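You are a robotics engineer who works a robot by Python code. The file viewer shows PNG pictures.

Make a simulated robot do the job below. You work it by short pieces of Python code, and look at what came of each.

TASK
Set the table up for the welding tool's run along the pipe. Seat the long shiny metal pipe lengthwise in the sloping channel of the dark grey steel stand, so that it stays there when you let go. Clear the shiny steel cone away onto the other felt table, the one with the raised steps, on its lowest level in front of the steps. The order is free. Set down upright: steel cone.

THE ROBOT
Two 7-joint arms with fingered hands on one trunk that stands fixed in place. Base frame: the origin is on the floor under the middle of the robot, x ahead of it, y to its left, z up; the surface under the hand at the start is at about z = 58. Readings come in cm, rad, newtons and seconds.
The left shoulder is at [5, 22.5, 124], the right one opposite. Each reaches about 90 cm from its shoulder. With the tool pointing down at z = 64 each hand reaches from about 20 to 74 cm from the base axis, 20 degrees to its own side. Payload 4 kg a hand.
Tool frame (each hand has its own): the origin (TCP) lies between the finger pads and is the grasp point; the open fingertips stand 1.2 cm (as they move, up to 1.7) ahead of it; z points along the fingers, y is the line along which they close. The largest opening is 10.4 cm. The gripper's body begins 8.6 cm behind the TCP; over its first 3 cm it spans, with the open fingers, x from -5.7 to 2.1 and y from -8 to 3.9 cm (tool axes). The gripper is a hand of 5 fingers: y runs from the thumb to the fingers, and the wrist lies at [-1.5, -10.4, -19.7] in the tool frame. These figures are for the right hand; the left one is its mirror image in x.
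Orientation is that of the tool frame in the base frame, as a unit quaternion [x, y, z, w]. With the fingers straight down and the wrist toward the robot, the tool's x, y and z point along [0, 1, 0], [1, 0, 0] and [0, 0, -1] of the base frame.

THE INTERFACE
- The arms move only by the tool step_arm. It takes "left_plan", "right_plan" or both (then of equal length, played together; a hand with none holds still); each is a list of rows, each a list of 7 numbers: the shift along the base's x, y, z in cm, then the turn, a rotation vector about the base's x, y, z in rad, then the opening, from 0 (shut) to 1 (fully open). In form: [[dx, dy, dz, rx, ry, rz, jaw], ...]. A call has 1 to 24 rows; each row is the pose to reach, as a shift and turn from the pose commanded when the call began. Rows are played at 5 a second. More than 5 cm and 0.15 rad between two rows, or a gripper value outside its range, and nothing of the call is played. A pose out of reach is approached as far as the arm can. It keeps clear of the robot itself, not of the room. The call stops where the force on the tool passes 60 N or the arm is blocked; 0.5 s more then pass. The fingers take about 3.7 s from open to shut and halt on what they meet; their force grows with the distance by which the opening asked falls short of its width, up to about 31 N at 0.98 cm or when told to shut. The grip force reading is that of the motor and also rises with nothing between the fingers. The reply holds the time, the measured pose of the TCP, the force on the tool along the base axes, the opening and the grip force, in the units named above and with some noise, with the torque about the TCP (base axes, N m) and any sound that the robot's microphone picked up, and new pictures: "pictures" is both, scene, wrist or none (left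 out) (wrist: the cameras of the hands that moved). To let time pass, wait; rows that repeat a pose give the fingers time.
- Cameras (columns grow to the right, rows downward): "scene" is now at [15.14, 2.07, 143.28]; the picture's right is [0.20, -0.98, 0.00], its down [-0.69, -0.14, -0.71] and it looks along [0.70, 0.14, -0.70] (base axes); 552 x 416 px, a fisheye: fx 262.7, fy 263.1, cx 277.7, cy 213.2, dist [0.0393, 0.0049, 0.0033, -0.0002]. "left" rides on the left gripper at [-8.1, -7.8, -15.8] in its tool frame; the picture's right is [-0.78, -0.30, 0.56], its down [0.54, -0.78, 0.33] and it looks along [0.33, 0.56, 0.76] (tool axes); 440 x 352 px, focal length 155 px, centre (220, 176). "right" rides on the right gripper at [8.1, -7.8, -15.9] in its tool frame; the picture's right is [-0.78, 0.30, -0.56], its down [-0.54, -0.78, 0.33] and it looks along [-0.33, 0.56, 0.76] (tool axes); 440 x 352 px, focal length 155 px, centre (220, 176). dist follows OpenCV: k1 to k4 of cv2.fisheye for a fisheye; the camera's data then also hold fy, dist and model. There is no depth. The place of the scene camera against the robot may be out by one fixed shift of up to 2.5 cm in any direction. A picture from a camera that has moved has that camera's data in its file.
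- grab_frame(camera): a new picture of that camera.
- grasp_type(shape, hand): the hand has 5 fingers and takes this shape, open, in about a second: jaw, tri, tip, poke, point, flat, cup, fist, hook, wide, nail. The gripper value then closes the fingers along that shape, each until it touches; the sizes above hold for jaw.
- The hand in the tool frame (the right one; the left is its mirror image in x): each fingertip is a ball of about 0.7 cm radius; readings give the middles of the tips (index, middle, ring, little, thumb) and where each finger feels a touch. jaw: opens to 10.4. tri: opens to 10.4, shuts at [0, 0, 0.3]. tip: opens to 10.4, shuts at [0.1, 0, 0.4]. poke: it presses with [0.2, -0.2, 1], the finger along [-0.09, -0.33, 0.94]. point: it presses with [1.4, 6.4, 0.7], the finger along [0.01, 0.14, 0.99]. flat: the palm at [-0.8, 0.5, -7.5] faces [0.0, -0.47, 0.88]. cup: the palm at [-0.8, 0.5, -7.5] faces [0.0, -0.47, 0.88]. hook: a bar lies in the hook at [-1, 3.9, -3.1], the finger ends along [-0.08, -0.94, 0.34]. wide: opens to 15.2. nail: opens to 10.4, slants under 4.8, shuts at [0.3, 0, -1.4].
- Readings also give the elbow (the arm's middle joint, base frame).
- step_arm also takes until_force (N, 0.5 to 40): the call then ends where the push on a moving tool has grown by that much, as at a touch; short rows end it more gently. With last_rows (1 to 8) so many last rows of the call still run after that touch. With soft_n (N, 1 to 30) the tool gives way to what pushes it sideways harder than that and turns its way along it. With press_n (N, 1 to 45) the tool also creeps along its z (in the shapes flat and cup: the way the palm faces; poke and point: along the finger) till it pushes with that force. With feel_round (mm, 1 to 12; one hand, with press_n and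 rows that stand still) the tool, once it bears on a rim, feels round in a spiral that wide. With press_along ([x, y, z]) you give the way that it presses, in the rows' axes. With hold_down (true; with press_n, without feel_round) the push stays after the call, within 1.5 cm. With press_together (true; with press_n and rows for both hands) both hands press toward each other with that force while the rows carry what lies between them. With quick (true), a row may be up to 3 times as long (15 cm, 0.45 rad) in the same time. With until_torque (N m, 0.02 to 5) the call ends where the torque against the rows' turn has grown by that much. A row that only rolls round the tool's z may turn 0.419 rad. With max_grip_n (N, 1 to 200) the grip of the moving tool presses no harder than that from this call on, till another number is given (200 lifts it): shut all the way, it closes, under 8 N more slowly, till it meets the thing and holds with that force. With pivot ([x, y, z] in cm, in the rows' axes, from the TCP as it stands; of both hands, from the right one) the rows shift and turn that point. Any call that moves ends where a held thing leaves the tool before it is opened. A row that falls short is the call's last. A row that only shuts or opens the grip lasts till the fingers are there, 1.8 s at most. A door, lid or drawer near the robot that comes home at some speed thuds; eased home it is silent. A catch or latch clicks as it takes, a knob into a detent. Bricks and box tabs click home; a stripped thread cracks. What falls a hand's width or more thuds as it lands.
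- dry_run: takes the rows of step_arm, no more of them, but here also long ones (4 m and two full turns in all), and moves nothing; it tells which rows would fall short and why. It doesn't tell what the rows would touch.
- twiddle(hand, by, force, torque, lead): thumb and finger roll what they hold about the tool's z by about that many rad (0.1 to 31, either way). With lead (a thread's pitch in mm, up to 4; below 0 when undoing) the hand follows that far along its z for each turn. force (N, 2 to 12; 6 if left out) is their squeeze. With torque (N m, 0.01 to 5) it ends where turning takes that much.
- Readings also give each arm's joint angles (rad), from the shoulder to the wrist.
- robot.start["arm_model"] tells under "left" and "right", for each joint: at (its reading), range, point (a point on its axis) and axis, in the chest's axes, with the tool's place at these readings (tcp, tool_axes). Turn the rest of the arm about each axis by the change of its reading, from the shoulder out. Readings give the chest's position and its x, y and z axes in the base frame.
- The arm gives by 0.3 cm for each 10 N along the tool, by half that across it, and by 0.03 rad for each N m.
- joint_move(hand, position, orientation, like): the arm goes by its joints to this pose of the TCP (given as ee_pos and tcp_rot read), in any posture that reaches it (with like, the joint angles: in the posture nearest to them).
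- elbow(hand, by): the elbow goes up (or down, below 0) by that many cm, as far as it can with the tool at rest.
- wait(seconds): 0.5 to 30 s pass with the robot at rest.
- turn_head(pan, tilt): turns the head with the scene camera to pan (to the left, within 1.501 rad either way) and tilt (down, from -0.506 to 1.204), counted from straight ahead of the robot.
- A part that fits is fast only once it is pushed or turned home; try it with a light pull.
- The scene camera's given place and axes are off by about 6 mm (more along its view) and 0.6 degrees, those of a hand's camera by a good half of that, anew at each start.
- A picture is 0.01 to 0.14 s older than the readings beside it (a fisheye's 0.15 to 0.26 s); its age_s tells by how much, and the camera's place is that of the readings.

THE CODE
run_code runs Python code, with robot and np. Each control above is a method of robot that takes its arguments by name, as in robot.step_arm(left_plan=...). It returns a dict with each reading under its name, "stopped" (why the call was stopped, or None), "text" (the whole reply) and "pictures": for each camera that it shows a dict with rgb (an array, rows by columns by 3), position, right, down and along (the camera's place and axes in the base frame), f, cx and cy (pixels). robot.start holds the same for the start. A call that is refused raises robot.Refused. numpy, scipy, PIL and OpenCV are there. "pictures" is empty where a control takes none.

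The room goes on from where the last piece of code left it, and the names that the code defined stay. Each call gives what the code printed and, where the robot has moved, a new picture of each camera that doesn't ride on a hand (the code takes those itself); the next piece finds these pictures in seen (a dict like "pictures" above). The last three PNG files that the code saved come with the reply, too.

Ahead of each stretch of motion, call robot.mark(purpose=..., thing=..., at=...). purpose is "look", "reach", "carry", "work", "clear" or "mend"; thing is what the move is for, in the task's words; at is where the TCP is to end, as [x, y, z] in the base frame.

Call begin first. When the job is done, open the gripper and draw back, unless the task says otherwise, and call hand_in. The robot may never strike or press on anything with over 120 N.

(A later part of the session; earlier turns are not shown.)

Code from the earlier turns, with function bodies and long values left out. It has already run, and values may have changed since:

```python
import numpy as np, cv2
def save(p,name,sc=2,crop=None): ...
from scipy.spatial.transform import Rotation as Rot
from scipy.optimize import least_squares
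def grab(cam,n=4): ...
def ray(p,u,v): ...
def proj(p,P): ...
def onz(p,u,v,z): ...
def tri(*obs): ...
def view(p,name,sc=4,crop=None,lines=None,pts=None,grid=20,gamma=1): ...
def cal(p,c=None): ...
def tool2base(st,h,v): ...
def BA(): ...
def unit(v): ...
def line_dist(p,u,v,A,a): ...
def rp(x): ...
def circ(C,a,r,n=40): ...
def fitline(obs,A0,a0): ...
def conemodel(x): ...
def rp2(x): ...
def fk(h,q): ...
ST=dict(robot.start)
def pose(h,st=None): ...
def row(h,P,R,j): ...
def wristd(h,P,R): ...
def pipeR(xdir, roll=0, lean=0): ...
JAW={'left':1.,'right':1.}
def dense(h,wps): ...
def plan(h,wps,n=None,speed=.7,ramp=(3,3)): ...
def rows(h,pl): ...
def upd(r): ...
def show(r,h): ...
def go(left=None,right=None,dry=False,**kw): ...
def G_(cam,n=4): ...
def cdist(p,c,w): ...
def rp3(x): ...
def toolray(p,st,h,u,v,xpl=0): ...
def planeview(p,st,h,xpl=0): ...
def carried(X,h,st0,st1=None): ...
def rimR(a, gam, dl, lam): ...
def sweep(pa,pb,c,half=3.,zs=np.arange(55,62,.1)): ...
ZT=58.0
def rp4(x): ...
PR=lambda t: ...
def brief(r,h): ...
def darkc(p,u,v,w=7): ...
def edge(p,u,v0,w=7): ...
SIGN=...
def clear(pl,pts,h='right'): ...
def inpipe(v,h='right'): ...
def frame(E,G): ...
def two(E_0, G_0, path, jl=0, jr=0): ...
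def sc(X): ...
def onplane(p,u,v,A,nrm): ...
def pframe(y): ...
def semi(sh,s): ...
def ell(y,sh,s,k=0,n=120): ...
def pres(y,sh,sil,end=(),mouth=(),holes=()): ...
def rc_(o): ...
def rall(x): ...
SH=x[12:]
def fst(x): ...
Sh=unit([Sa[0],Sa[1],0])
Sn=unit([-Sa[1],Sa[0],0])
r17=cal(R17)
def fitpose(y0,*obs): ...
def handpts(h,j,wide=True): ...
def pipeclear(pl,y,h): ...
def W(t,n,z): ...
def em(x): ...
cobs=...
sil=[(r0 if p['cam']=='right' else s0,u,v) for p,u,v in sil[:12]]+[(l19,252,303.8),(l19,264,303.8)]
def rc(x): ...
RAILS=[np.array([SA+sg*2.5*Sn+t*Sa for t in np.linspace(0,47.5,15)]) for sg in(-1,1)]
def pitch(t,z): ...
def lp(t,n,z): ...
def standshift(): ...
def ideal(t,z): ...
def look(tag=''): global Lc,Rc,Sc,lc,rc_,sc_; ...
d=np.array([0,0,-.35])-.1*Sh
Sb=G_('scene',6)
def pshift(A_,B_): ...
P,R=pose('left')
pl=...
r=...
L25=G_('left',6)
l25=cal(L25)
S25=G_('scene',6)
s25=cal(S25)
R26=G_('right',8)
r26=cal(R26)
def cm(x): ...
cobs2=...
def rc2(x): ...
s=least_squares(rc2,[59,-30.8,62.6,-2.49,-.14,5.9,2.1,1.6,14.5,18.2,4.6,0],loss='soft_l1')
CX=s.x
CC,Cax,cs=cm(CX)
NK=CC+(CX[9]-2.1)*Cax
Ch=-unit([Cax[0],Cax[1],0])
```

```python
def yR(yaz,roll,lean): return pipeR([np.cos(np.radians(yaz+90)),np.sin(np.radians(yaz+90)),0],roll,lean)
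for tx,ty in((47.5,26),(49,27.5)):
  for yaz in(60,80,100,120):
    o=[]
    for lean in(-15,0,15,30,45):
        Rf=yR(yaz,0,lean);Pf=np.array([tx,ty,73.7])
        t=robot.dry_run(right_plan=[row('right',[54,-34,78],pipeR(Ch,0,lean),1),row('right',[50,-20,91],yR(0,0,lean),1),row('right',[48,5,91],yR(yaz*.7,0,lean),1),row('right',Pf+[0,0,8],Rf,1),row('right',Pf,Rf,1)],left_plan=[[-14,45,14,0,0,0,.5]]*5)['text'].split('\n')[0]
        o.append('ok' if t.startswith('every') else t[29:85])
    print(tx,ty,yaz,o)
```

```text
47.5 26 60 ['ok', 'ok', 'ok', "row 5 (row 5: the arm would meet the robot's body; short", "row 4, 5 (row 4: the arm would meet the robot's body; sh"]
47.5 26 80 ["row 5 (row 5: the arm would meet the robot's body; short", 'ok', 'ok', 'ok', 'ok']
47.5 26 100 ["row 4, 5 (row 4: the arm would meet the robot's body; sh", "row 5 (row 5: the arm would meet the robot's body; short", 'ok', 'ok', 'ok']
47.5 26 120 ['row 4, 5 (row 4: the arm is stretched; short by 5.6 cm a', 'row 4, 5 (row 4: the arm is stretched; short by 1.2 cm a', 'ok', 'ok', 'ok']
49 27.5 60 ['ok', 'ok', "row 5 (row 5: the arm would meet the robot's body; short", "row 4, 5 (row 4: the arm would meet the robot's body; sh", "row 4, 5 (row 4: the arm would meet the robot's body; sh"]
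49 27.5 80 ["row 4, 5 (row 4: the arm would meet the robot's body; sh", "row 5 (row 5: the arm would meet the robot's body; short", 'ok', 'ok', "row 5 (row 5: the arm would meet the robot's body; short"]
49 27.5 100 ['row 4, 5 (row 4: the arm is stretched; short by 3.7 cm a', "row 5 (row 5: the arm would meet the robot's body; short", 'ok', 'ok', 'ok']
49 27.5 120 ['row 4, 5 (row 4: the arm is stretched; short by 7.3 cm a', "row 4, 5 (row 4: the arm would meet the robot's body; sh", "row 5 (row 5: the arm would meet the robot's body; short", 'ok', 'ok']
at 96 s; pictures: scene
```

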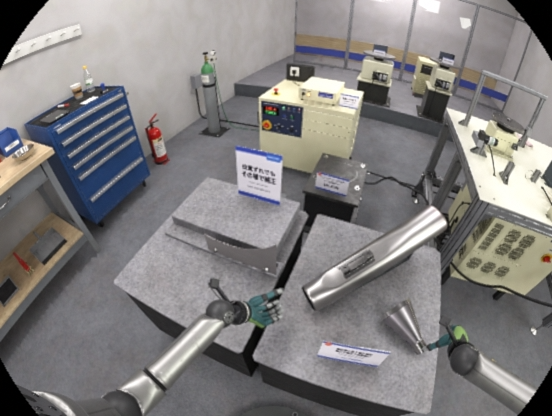

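```python
robot.mark(purpose='reach',thing='shiny steel cone',at=NK.tolist())
r=upd(robot.grasp_type(shape='tri',hand='right'));show(r,'right');JAW['right']=1
R27=G_('right',3);r27=cal(R27);L27=G_('left',3)
view(r27,'r.png',5,(130,120,330,290),gamma=.8,grid=0,lines=cs,pts=[NK])
view(L27,'l.png',9,(140,230,240,352),gamma=.8,grid=0)
```

```text
t 97.3 stopped None
right_ee_pos: [45.19, -41.71, 71.25]
right_tcp_rot: [0.937, 0.312, 0.15, -0.045]
right_wrist_force: [-0.4, -0.4, -0.1]
right_ft_torque: [-0.03, 0.0, 0.0]
right_grip_width: 10.25
right_finger_force: 0.1
right_shape: tri
right_fingertips: [[0.89, 5.89, 0.27], [-0.87, 5.91, 0.38], [-2.57, -0.66, -5.3], [-3.63, -0.9, -5.73], [0.0, -5.86, 0.21]]
right_joint angles: [0.182, 1.096, -0.918, 1.742, 0.04, -0.93, 2.154]
right_elbow: [9.18, -52.95, 106.97]
at 97 s; pictures: scene, r.png, l.png
```

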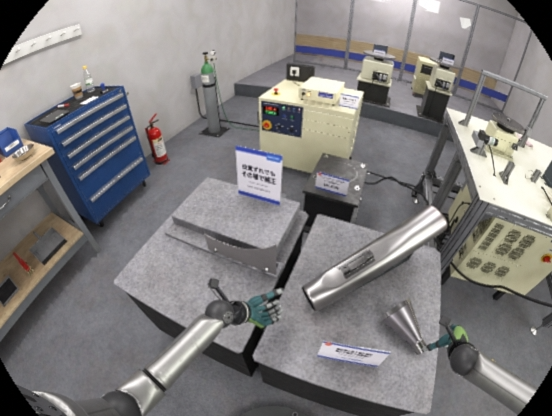

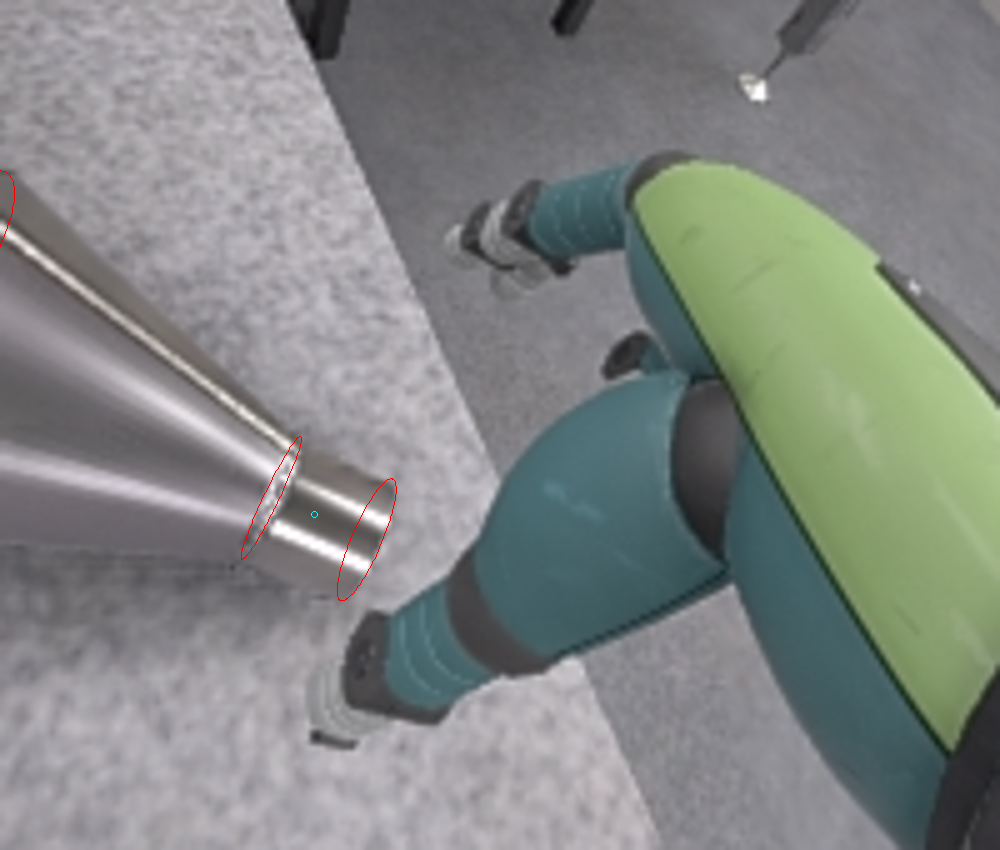

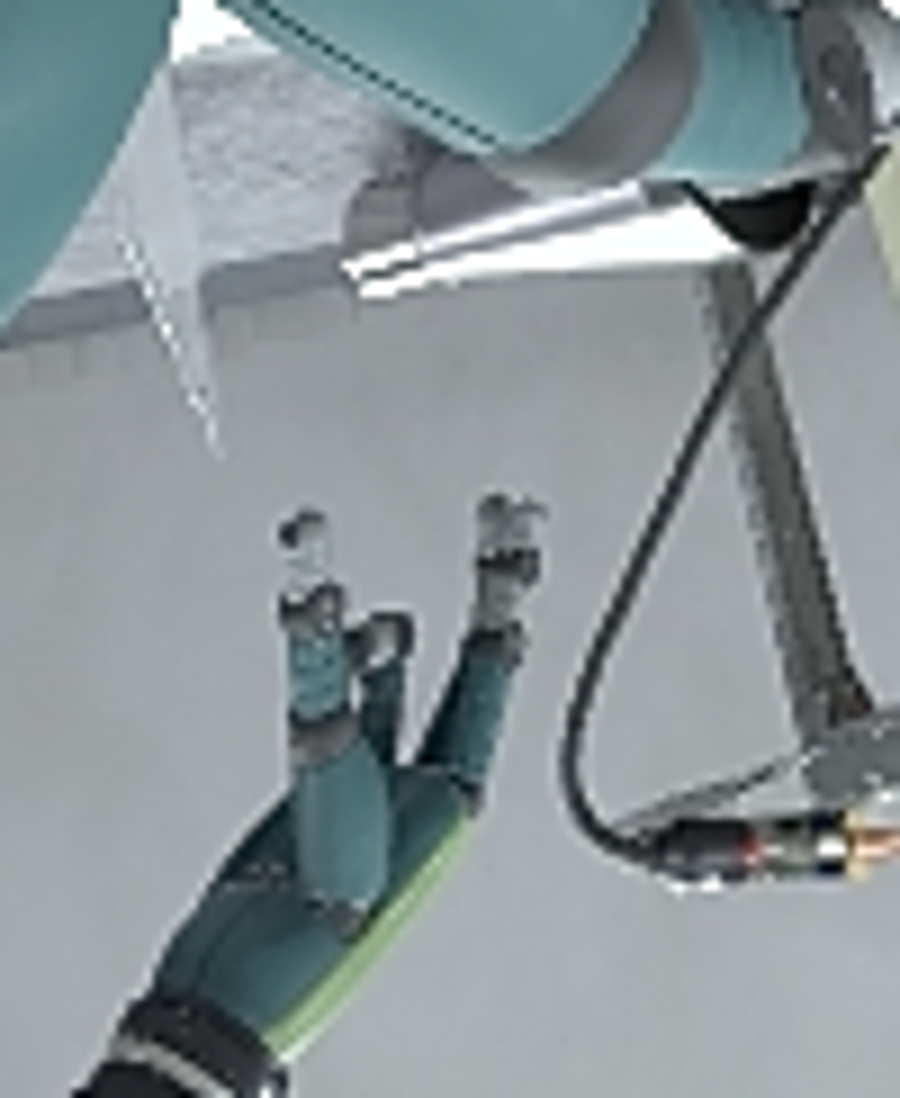

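```python
PN=CC+(CX[9]-2.2)*Cax;PN[2]=60.55
RC=pipeR(Ch,0,-28);GC=PN-RC.apply([0,0,.3])
P,R=pose('left');RP=Rot.from_rotvec([0,0,-.1])*R
pl=plan('left',[(P+[-6,12,5],R,.55),(np.array([40,54,82.]),RP,.68)],n=17)
pr=plan('right',[(GC+[0,0,4]-.8*Ch,RC,.85),(GC,RC,.72)],n=17,ramp=(3,5))
robot.mark(purpose='reach',thing='shiny steel cone',at=GC.tolist())
if go(left=pl,right=pr,dry=True):
    r=upd(robot.step_arm(left_plan=rows('left',pl),right_plan=rows('right',pr)));JAW.update(left=.68,right=.72);brief(r,'left');brief(r,'right');print(GC)
R28=G_('right',4);r28=cal(R28);L28=G_('left',3);l28=cal(L28)
view(r28,'r.png',4,(60,60,330,300),gamma=.8,grid=20,lines=cs,pts=[PN])
view(l28,'l.png',2.5,gamma=.8,grid=20,lines=[circ(np.array([47.5,26,58]),np.array([0,0,1.]),6),np.array([[47.5,26,58],[47.5,26,76.5]])])
```

```text
17 every row is in reach
101.2 None [40.07, 53.8, 82.14] F [-0.4, 0.0, 0.1] None T [-0.03, 0.01, 0.0] w 10.25 0.0 None
101.2 None [46.46, -40.76, 60.89] F [-0.4, -0.7, -0.6] None T [0.0, 0.0, -0.01] w 7.52 0.1 None
[ 46.4  -40.83  60.81]
at 101 s; pictures: scene, r.png, l.png
```

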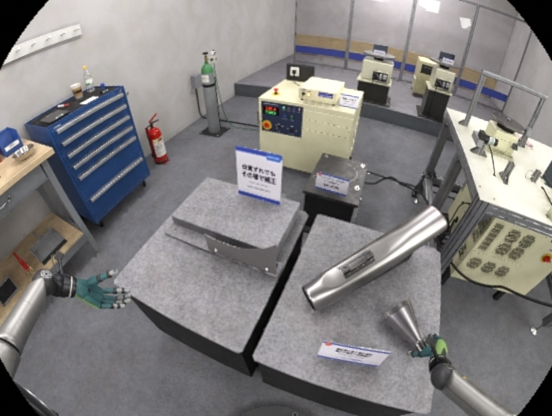

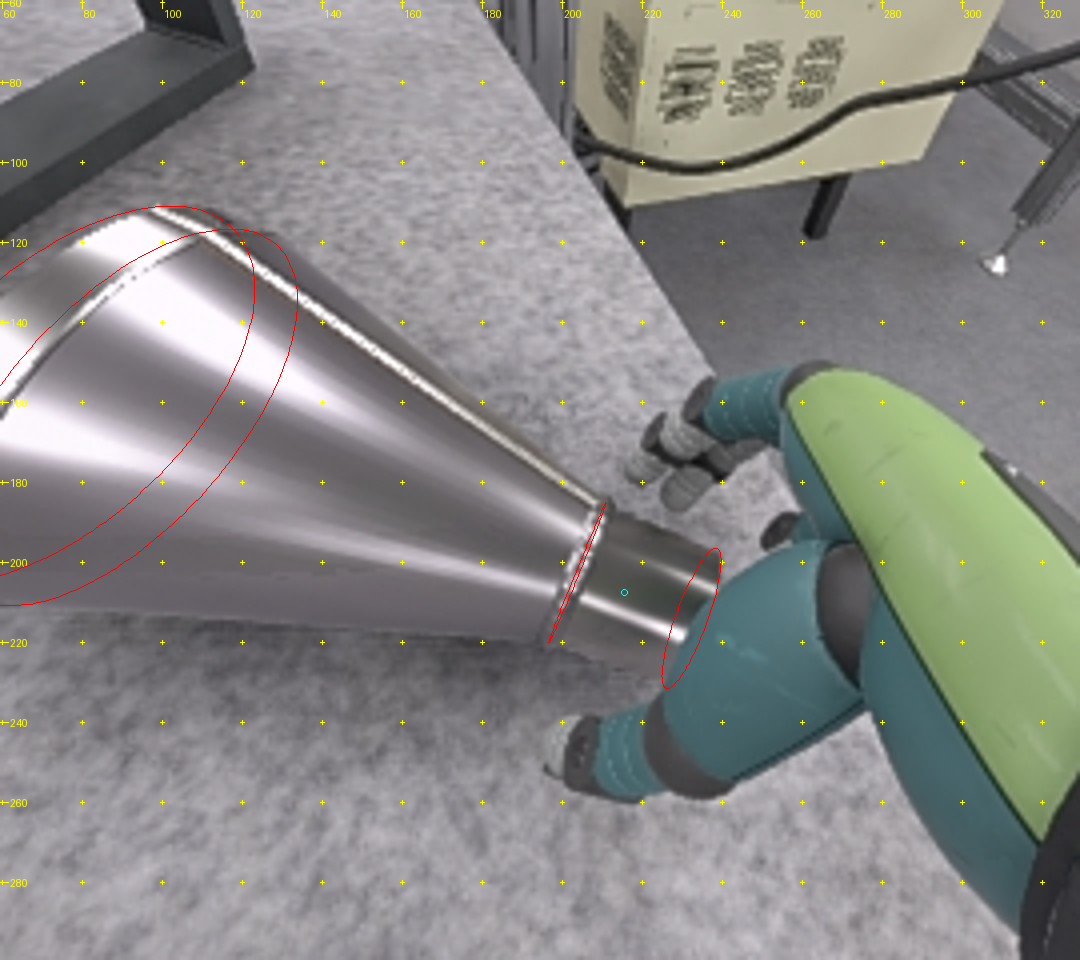

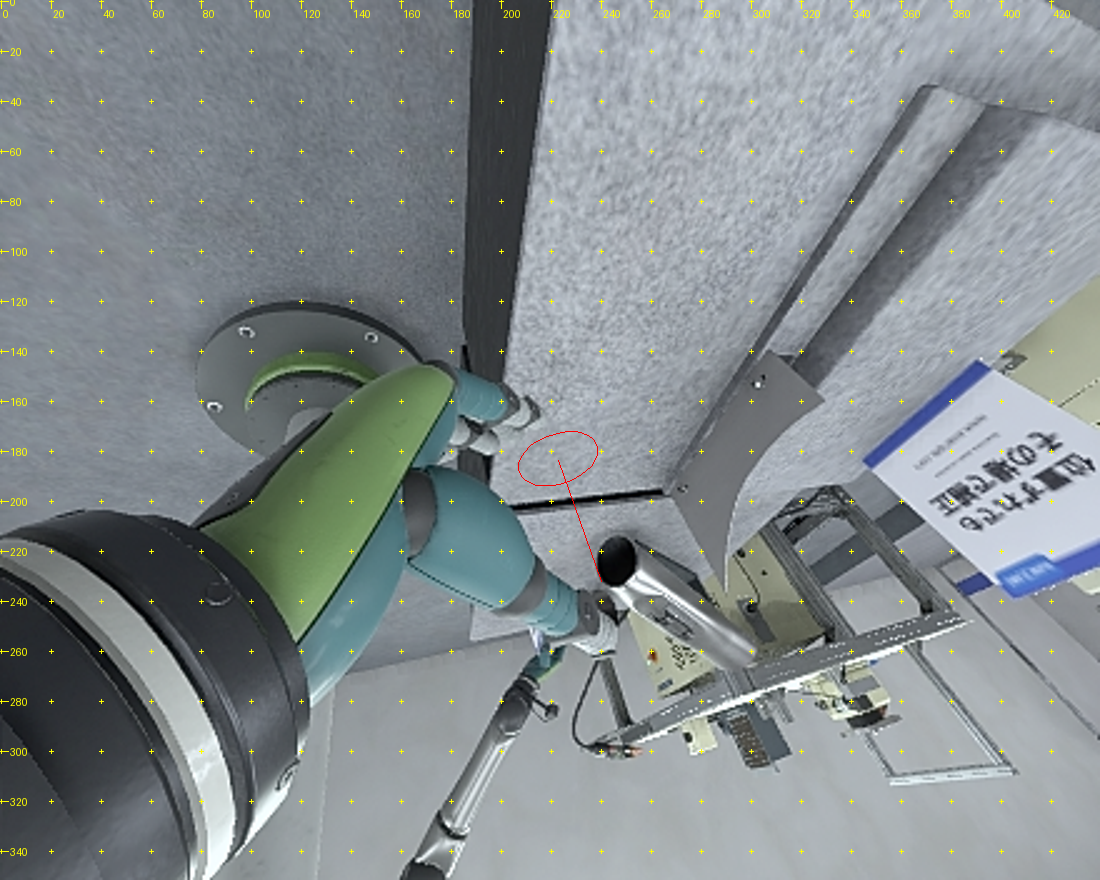

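```python
r=upd(robot.step_arm(right_plan=[[0,0,-.1,0,0,0,.6]]+[[0,0,-.1,0,0,0,0]]*3,max_grip_n=20));JAW['right']=0;brief(r,'right');print(r['right_fingertips'])
K=cs[0][np.argmin(cs[0][:,2])].copy();K[2]=58;ax_=np.cross([0,0,1.],Ch)
if r['right_finger_force']>15 and 3.5<r['right_grip_width']<5.2:
    robot.mark(purpose='carry',thing='shiny steel cone',at=[47.5,26,74.6])
    ks=(1-np.cos(np.linspace(0,np.pi,12)[1:]))/2
    rw=[[*map(float,K+Rot.from_rotvec(ax_*np.radians(42*k)).apply(PN-K)-PN-.3*k*Ch),0,0,0,0] for k in ks];print(rw[-1])
    r=upd(robot.step_arm(right_plan=rw));brief(r,'right');print(r['right_fingertips'])
R29=G_('right',4);r29=cal(R29);S29=G_('scene',6);s29=cal(S29)
ct=[K+Rot.from_rotvec(ax_*np.radians(42)).apply(c-K)-.3*Ch for c in cs]
view(r29,'r.png',4,(60,60,330,300),gamma=.8,grid=20,lines=ct)
view(s29,'s.png',8,(350,260,480,380),gamma=.8,grid=10,lines=ct)
```

```text
103.7 None [46.44, -40.75, 60.92] F [0.2, 1.0, -1.4] [0.57, 0.4, 0.11] T [-0.02, -0.02, 0.03] w 3.75 19.6 [[0.82, 2.2, 0.41], [-0.91, 2.18, 0.32], None, None, [-0.04, -2.27, 0.28]]
[[0.81, 2.63, 0.36], [-0.92, 2.62, 0.45], [-2.39, -0.7, -6.32], [-3.55, -0.69, -6.83], [0.03, -2.85, 0.31]]
[4.552225876604705, 3.4689231129907783, 10.591238677029764, 0, 0, 0, 0]
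106.3 None [50.97, -37.33, 71.4] F [-1.2, -0.3, -1.7] None T [-0.02, 0.05, -0.02] w 3.69 20.7 [[0.92, 2.17, 0.49], [-0.78, 2.14, 0.34], None, None, [0.05, -2.27, 0.26]]
[[0.92, 2.69, 0.4], [-1.06, 2.54, 0.43], [-2.46, -0.39, -6.6], [-3.72, -0.63, -7.03], [-0.09, -2.77, 0.27]]
at 106 s; pictures: scene, r.png, s.png
```

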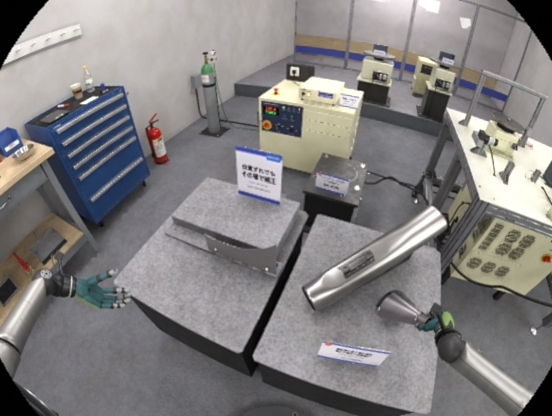

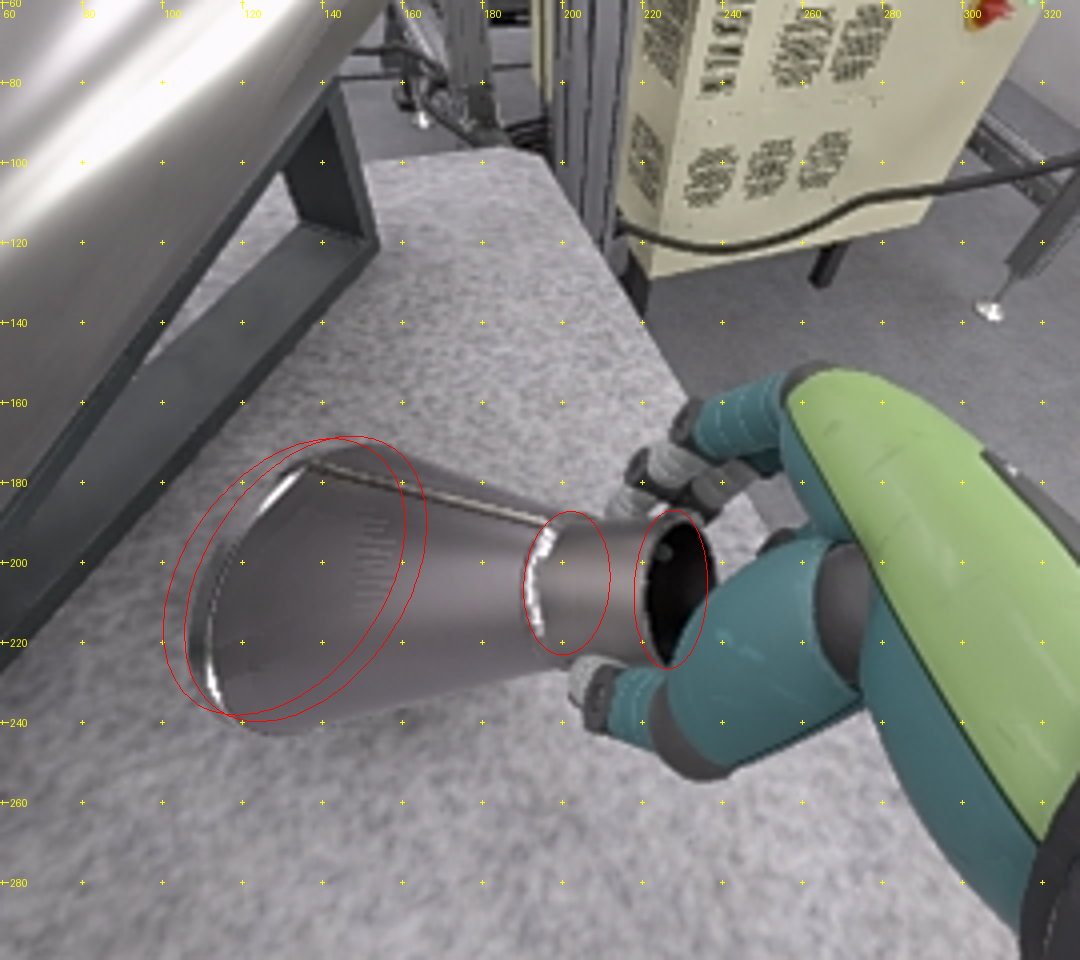

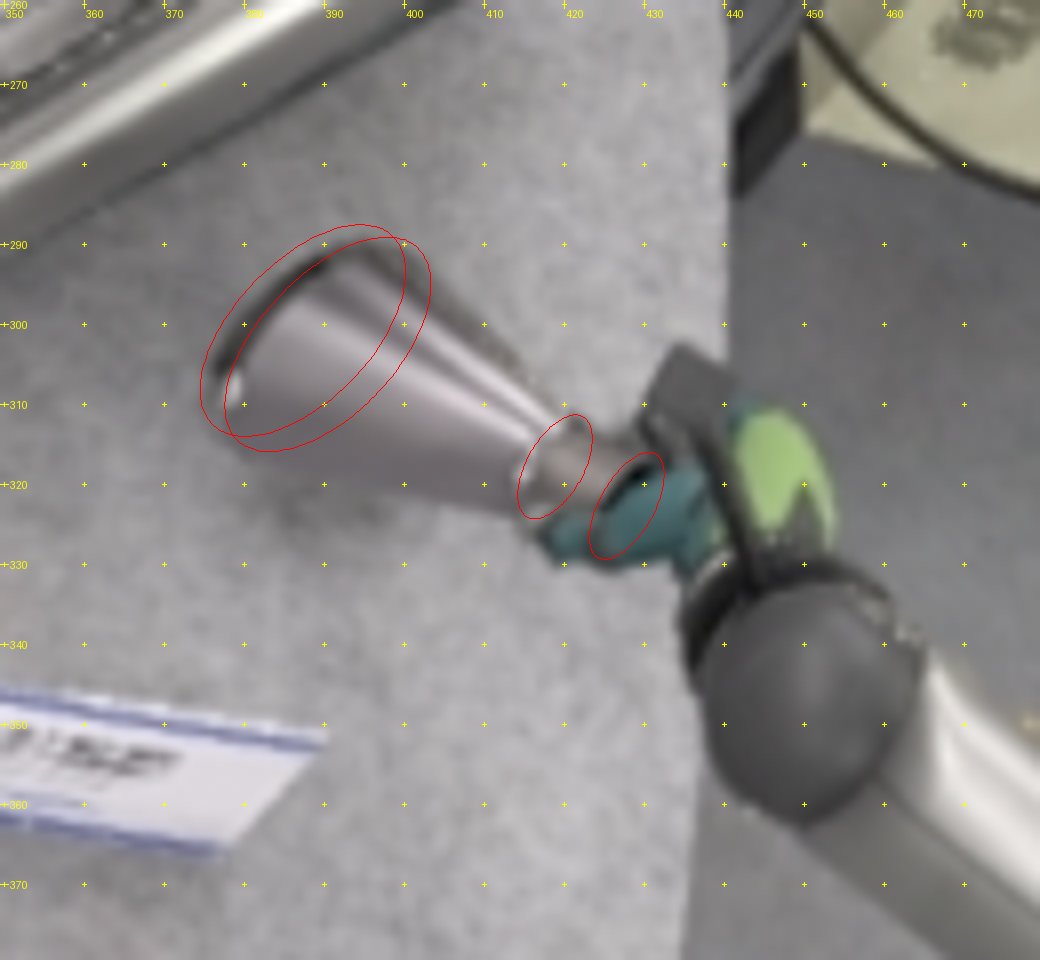

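```python
P,R=pose('right');yaz0=np.degrees(np.arctan2(Ch[1],Ch[0]))-90
pr=plan('right',[(P+3.0*Ch+[0,0,2.8],yR(yaz0,0,-12),0),(P+4.5*Ch+[0,0,5],yR(yaz0+3,0,6),0),(np.array([54.5,-33.5,82]),yR(yaz0+12,0,18),0),(np.array([53,-30,88]),yR(yaz0+25,0,20),0)],n=20,ramp=(3,4))
if go(right=pr,dry=True):
    r=upd(robot.step_arm(right_plan=rows('right',pr)));brief(r,'right');print(r['right_fingertips'])
R30=G_('right',4);r30=cal(R30);S30=G_('scene',6);s30=cal(S30);L30=G_('left',4);l30=cal(L30)
def hang(tilt=(0,0),h0=16.3,st=None):
    P,R=pose('right',st);pn=P+R.apply([0,-.05,.33]);y=R.apply([0,1,0]);y=unit([y[0],y[1],0]);x=np.cross([0,0,1.],y)
    Q=Rot.from_rotvec(np.radians(tilt[0])*y+np.radians(tilt[1])*x);t=np.linspace(0,2*np.pi,120)
    return [pn+Q.apply([0,0,h-h0]+np.outer(np.cos(t),y)*A_+np.outer(np.sin(t),x)*B_) for h,A_,B_ in((0,CX[5],CX[10]),(CX[7],CX[5],CX[10]),(CX[8],CX[6],CX[6]),(CX[9],CX[6],CX[6]))]
ct=hang();ST30=dict(ST)
view(r30,'r.png',5,(100,120,330,300),gamma=.8,grid=10,lines=ct)
view(s30,'s.png',8,(350,230,490,360),gamma=.8,grid=10,lines=ct)
view(l30,'l.png',8,(190,220,300,340),gamma=.8,grid=10,lines=ct)
```

```text
20 every row is in reach
110.7 None [53.22, -30.15, 87.99] F [-0.8, -1.0, -4.0] None T [0.03, -0.01, -0.03] w 3.56 20.4 [[0.77, 2.2, 0.35], [-0.69, 1.97, 0.31], None, None, [0.1, -2.26, 0.28]]
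[[0.85, 2.61, 0.41], [-0.79, 2.4, 0.31], [-2.46, -0.39, -6.6], [-3.72, -0.63, -7.03], [0.02, -2.82, 0.33]]
at 111 s; pictures: scene, r.png, s.png, l.png
```

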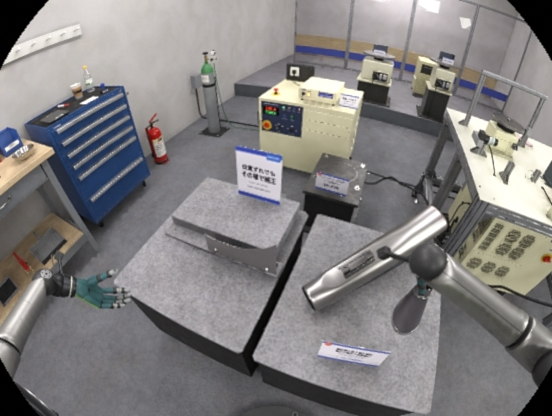

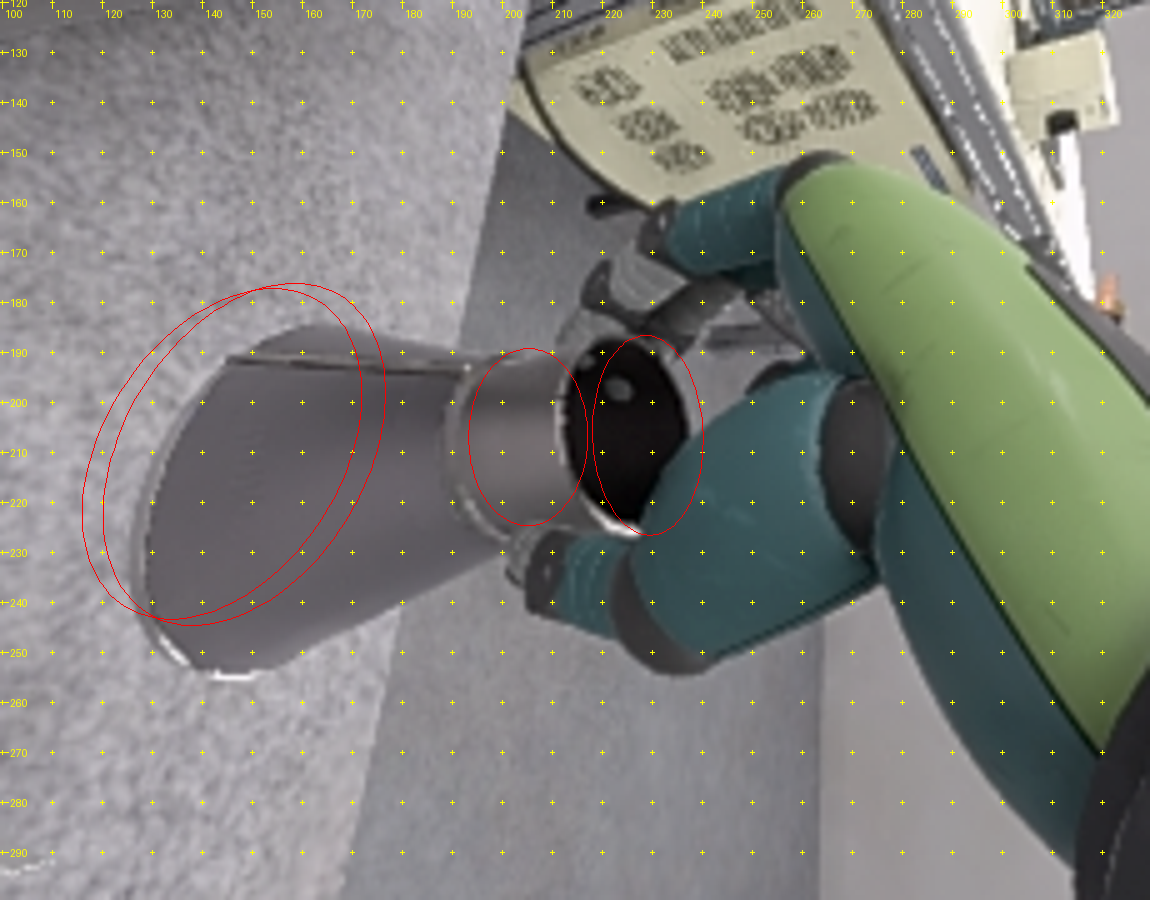

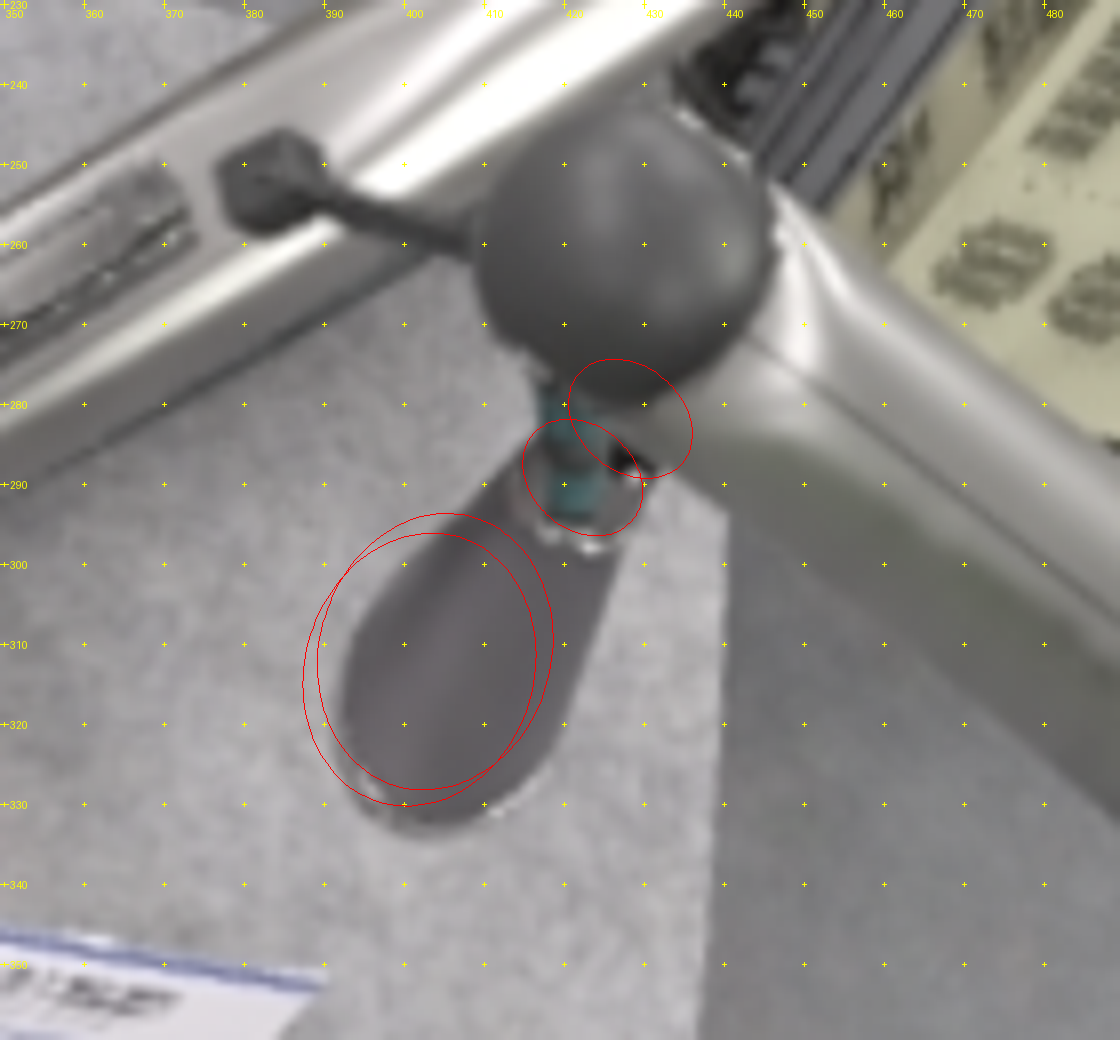

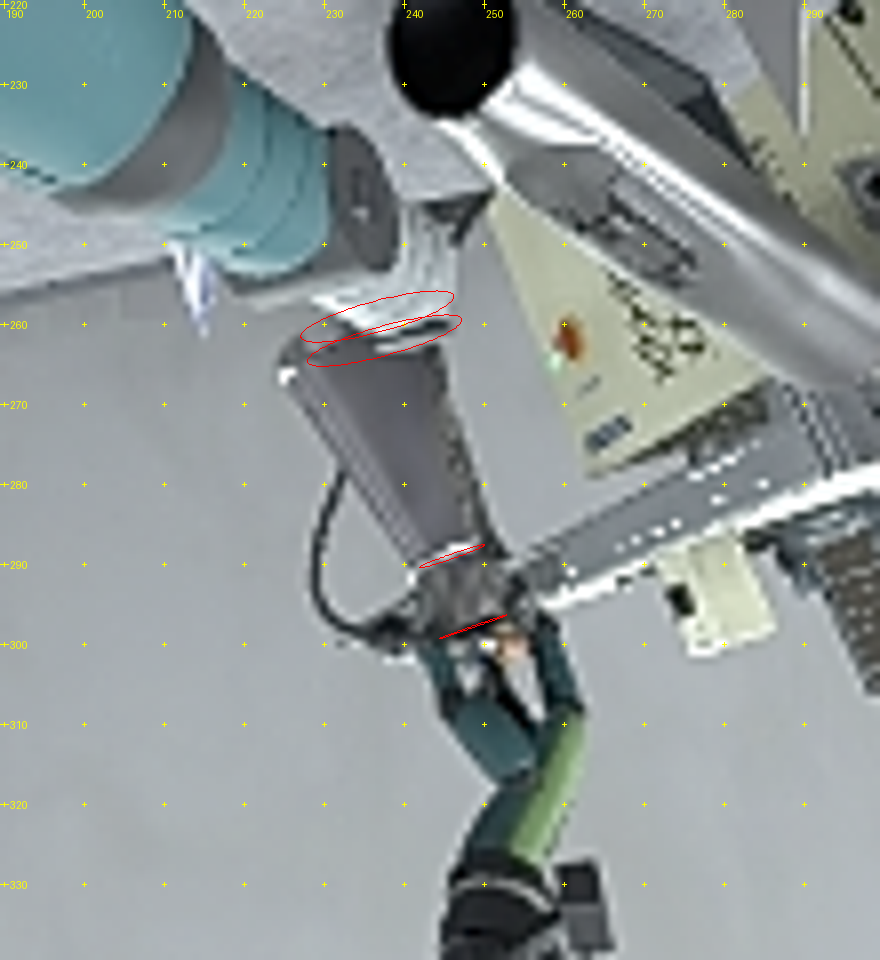

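```python
def conep(z,st=None):
    P,R=pose('right',st);y=R.apply([0,1,0]);y=unit([y[0],y[1],0]);x=np.cross([0,0,1.],y);pn=P+R.apply([0,0,.33])+z[0]*x+z[1]*y
    Q=Rot.from_rotvec(np.radians(z[3])*y+np.radians(z[4])*x)*Rot.from_rotvec([0,0,np.radians(z[5])]);t=np.linspace(0,2*np.pi,120)
    return [pn+Q.apply([0,0,h-z[2]]+np.outer(np.cos(t),y)*A_+np.outer(np.sin(t),x)*B_) for h,A_,B_ in((0,CX[5],CX[10]),(CX[7],CX[5],CX[10]),(CX[8],CX[6]+.1,CX[6]+.1),(CX[9],CX[6]-.15,CX[6]-.15))]
ob=[(0,r30,[(125.2,232),(127.5,217),(135,201),(127.5,246)]),(1,r30,[(128.7,232),(131,217),(145,191.3),(163,184),(145,255),(133,249)]),(2,r30,[(189.3,207),(192.5,195),(193,221)]),(3,r30,[(212,203),(215,191.5),(223,187),(233,193),(237,204),(217,219.5),(224,225)]),
(0,s30,[(391.3,321),(394,330),(402,334.3),(410,332.5)]),(1,s30,[(412,330.7),(418.5,323)]),(2,s30,[(423,298),(418,296.3)]),(1,l30,[(224.5,266.5),(244,261.5)])]
s=least_squares(lambda z:[cdist(p,conep(z)[i],w) for i,p,uv in ob for w in uv],[.3,0,16.5,6,4,0],loss='soft_l1');print(s.x,s.fun);ZC=s.x
ct=conep(ZC);view(r30,'r.png',4,(100,120,330,300),gamma=.8,grid=10,lines=ct)
cb=ct[0][:-1].mean(0);cax=unit(ct[3][:-1].mean(0)-cb);print(cb,cax)
P,R=pose('right');Ql=Rot.from_rotvec(unit(np.cross(cax,[0,0,1]))*np.arccos(cax[2]));Rlev=Ql*R
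cb_t=R.inv().apply(cb-P);ycur=np.degrees(np.arctan2(*Rlev.apply([0,1,0])[[1,0]]))
def cw(x,y,zb,yaz):
    Rr=Rot.from_rotvec([0,0,np.radians(yaz-ycur)])*Rlev;return (np.array([x,y,zb])-Rr.apply(cb_t),Rr,0)
pr=plan('right',[cw(51,-20,74,-5),cw(48,-4,75,28),cw(47,12,71.5,62),cw(47.5,23.5,65,80),cw(47.7,26.2,60.5,83)],n=24,ramp=(3,4))
print(np.linalg.norm(np.diff([w[0] for w in pr],axis=0),axis=1).max(),max((pr[i+1][1]*pr[i][1].inv()).magnitude() for i in range(23)))
yF=ideal(-2,70.3);PP=np.vstack([ell(yF,SH,s_,n=40) for s_ in np.linspace(0,60,60)]+[pframe(yF)[0]-s_*pframe(yF)[1]+7.5*pframe(yF)[3] for s_ in range(34,52)])
for nm,X in(('sign',SIGN),('pipe',PP)):
    print(nm,np.array([np.linalg.norm((w[0]+(w[1]*R.inv()).apply(ct[0][::4]-P))[:,None]-X[None],axis=2).min() for w in pr]).round(1))
go(right=pr,dry=True);go(right=pr[1:]+[cw(47.7,26.2,57.3,83)],dry=True)
```

```text
[ 0.44 -0.48 16.25 -8.61  1.55  5.53] [0.67 0.87 0.21 1.02 1.06 1.45 0.62 0.49 0.6  0.7  0.51 0.67 0.69 0.02 0.2  0.13 0.11 0.47 0.01 0.16 0.63 0.95 0.51 1.92 1.14 2.38 0.87 0.35 1.03 0.02]
[ 51.43 -31.59  71.62] [0.09 0.12 0.99]
3.5625653024179567 0.10779566652532471
sign [ 5.9  5.6  5.5  5.4  5.3  5.1  4.8  4.6  4.5  4.4  4.4  4.5  5.2  6.5  8.6 11.  13.7 16.8 19.9 22.8 24.7 25.9 26.5 26.8]
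pipe [12.9 12.2 11.1  9.7  8.4  7.5  6.8  6.3  5.9  5.7  5.5  5.5  5.8  6.5  7.7  9.2 11.1 13.4 15.8 18.1 19.8 21.  21.7 22. ]
24 every row is in reach
24 every row is in reach
at 111 s; pictures: scene, r.png
```

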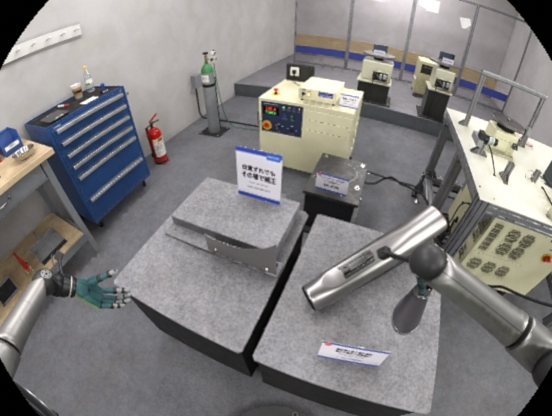

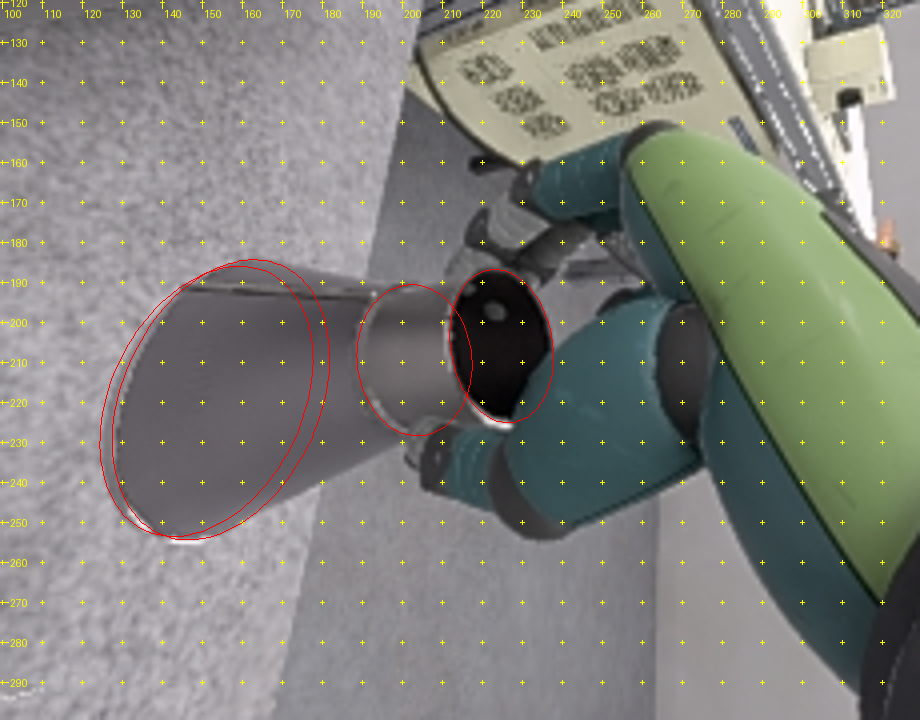

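```python
pr=plan('right',[cw(51,-20,75,-5),cw(48,-4,76,28),cw(47,12,72,62),cw(47.5,23.5,65,80),cw(47.7,26.2,60.5,83)],n=24,ramp=(4,5))
robot.mark(purpose='carry',thing='shiny steel cone',at=cw(47.7,26.2,58,83)[0].tolist())
if go(right=pr,dry=True):
    r=upd(robot.step_arm(right_plan=rows('right',pr)));show(r,'right');print(pr[-1][0])
R31=G_('right',4);r31=cal(R31);S31=G_('scene',6);s31=cal(S31);L31=G_('left',4);l31=cal(L31)
c2=[carried(c,'right',ST30) for c in ct]
view(r31,'r.png',4,(70,100,330,310),gamma=.8,grid=10,lines=c2)
view(s31,'s.png',7,(150,250,300,380),gamma=.8,grid=10,lines=c2)
view(l31,'l.png',8,(180,150,290,270),gamma=.8,grid=10,lines=c2)
```

```text
24 every row is in reach
t 116.0 stopped None
right_ee_pos: [48.0, 26.7, 77.17]
right_tcp_rot: [0.065, 0.993, 0.007, 0.098]
right_wrist_force: [0.2, 0.4, -4.3]
right_ft_torque: [0.03, -0.04, -0.01]
right_grip_width: 3.56
right_finger_force: 20.0
right_shape: tri
right_fingertips: [[0.85, 2.61, 0.41], [-0.79, 2.4, 0.31], [-2.46, -0.39, -6.6], [-3.72, -0.63, -7.03], [0.02, -2.82, 0.33]]
right_touch: [[0.71, 2.22, 0.4], [-0.76, 1.98, 0.39], -, -, [0.13, -2.28, 0.36]]
right_joint angles: [0.944, -0.192, -1.548, 1.004, 0.916, -0.675, -0.227]
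right_elbow: [32.48, -13.97, 104.32]
right joints allow a turn about the tool's z of: [0.698, -0.524]
[48.12 26.62 77.02]
at 116 s; pictures: scene, r.png, s.png, l.png
```

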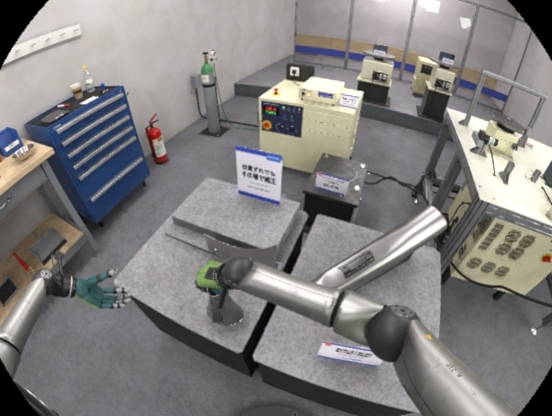

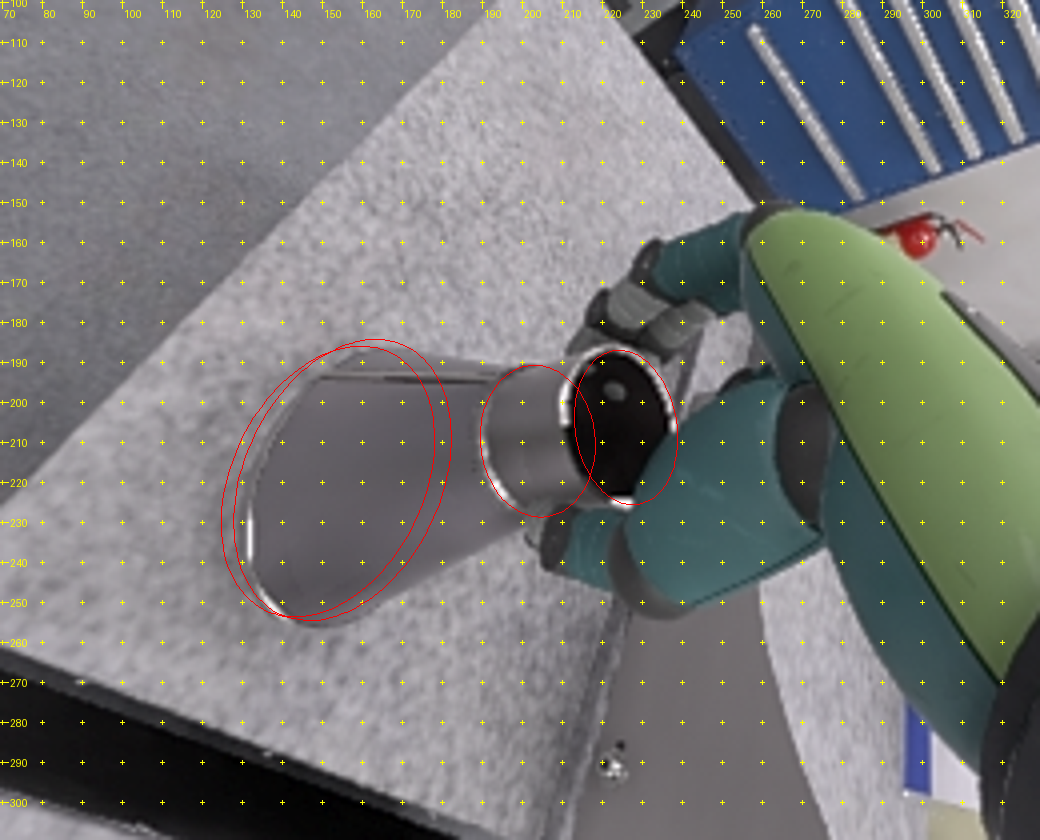

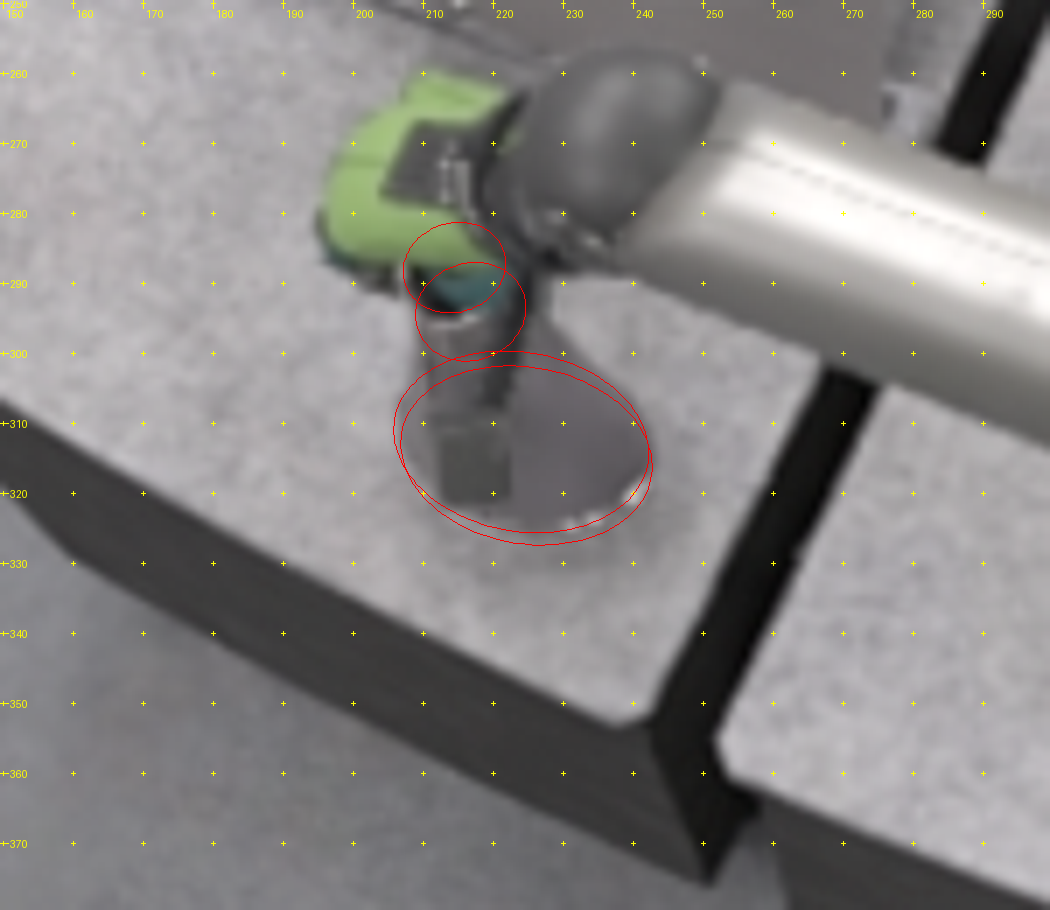

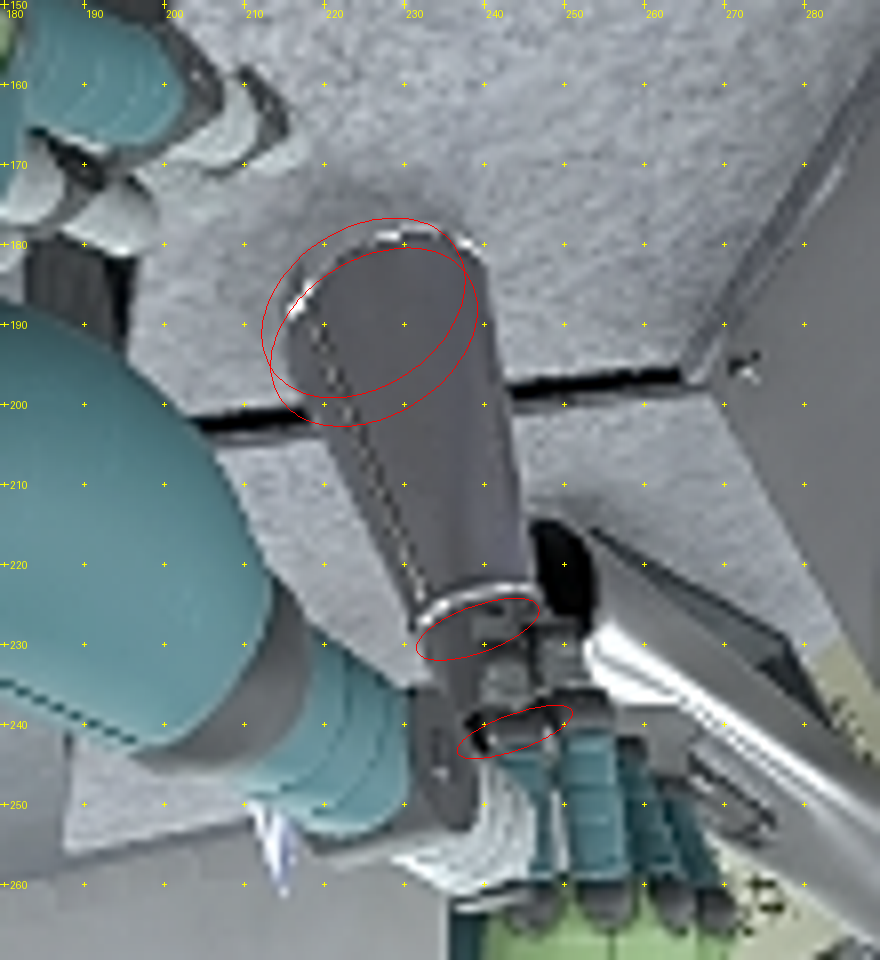

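```python
zs=[.45,.9,1.35,1.75,2.05,2.3,2.5,2.7,2.9,3.1,3.3]
rw=[[.25*min(1,z/1.5),0,-z,0,.02*min(1,z/1.5),0,0] for z in zs]
t=robot.dry_run(right_plan=rw)['text'].split('\n')[0];print(t)
if t.startswith('every'):
    r=upd(robot.step_arm(right_plan=rw,until_force=4.5));brief(r,'right')
R32=G_('right',3);r32=cal(R32);L32=G_('left',4);l32=cal(L32)
c2=[carried(c,'right',ST30) for c in ct];print(c2[0][:,2].min(),c2[0][:,2].max())
view(r32,'r.png',4,(70,100,330,310),gamma=.8,grid=0,lines=c2)
view(l32,'l.png',8,(180,150,290,270),gamma=.8,grid=0,lines=c2)
```

```text
every row is in reach
118.1 stopped in row 8 (right hand): the force on the tool changed by as much as was asked; the commanded pose now lies on the row's line, as far along as the tool got [48.19, 26.65, 74.93] F [-0.1, 0.1, -2.6] None T [0.0, -0.04, 0.05] w 3.51 20.9 [[0.92, 2.14, 0.37], [-0.7, 2.02, 0.38], None, None, [-0.03, -2.32, 0.3]]
58.309051965612895 58.53260272000767
at 118 s; pictures: scene, r.png, l.png
```

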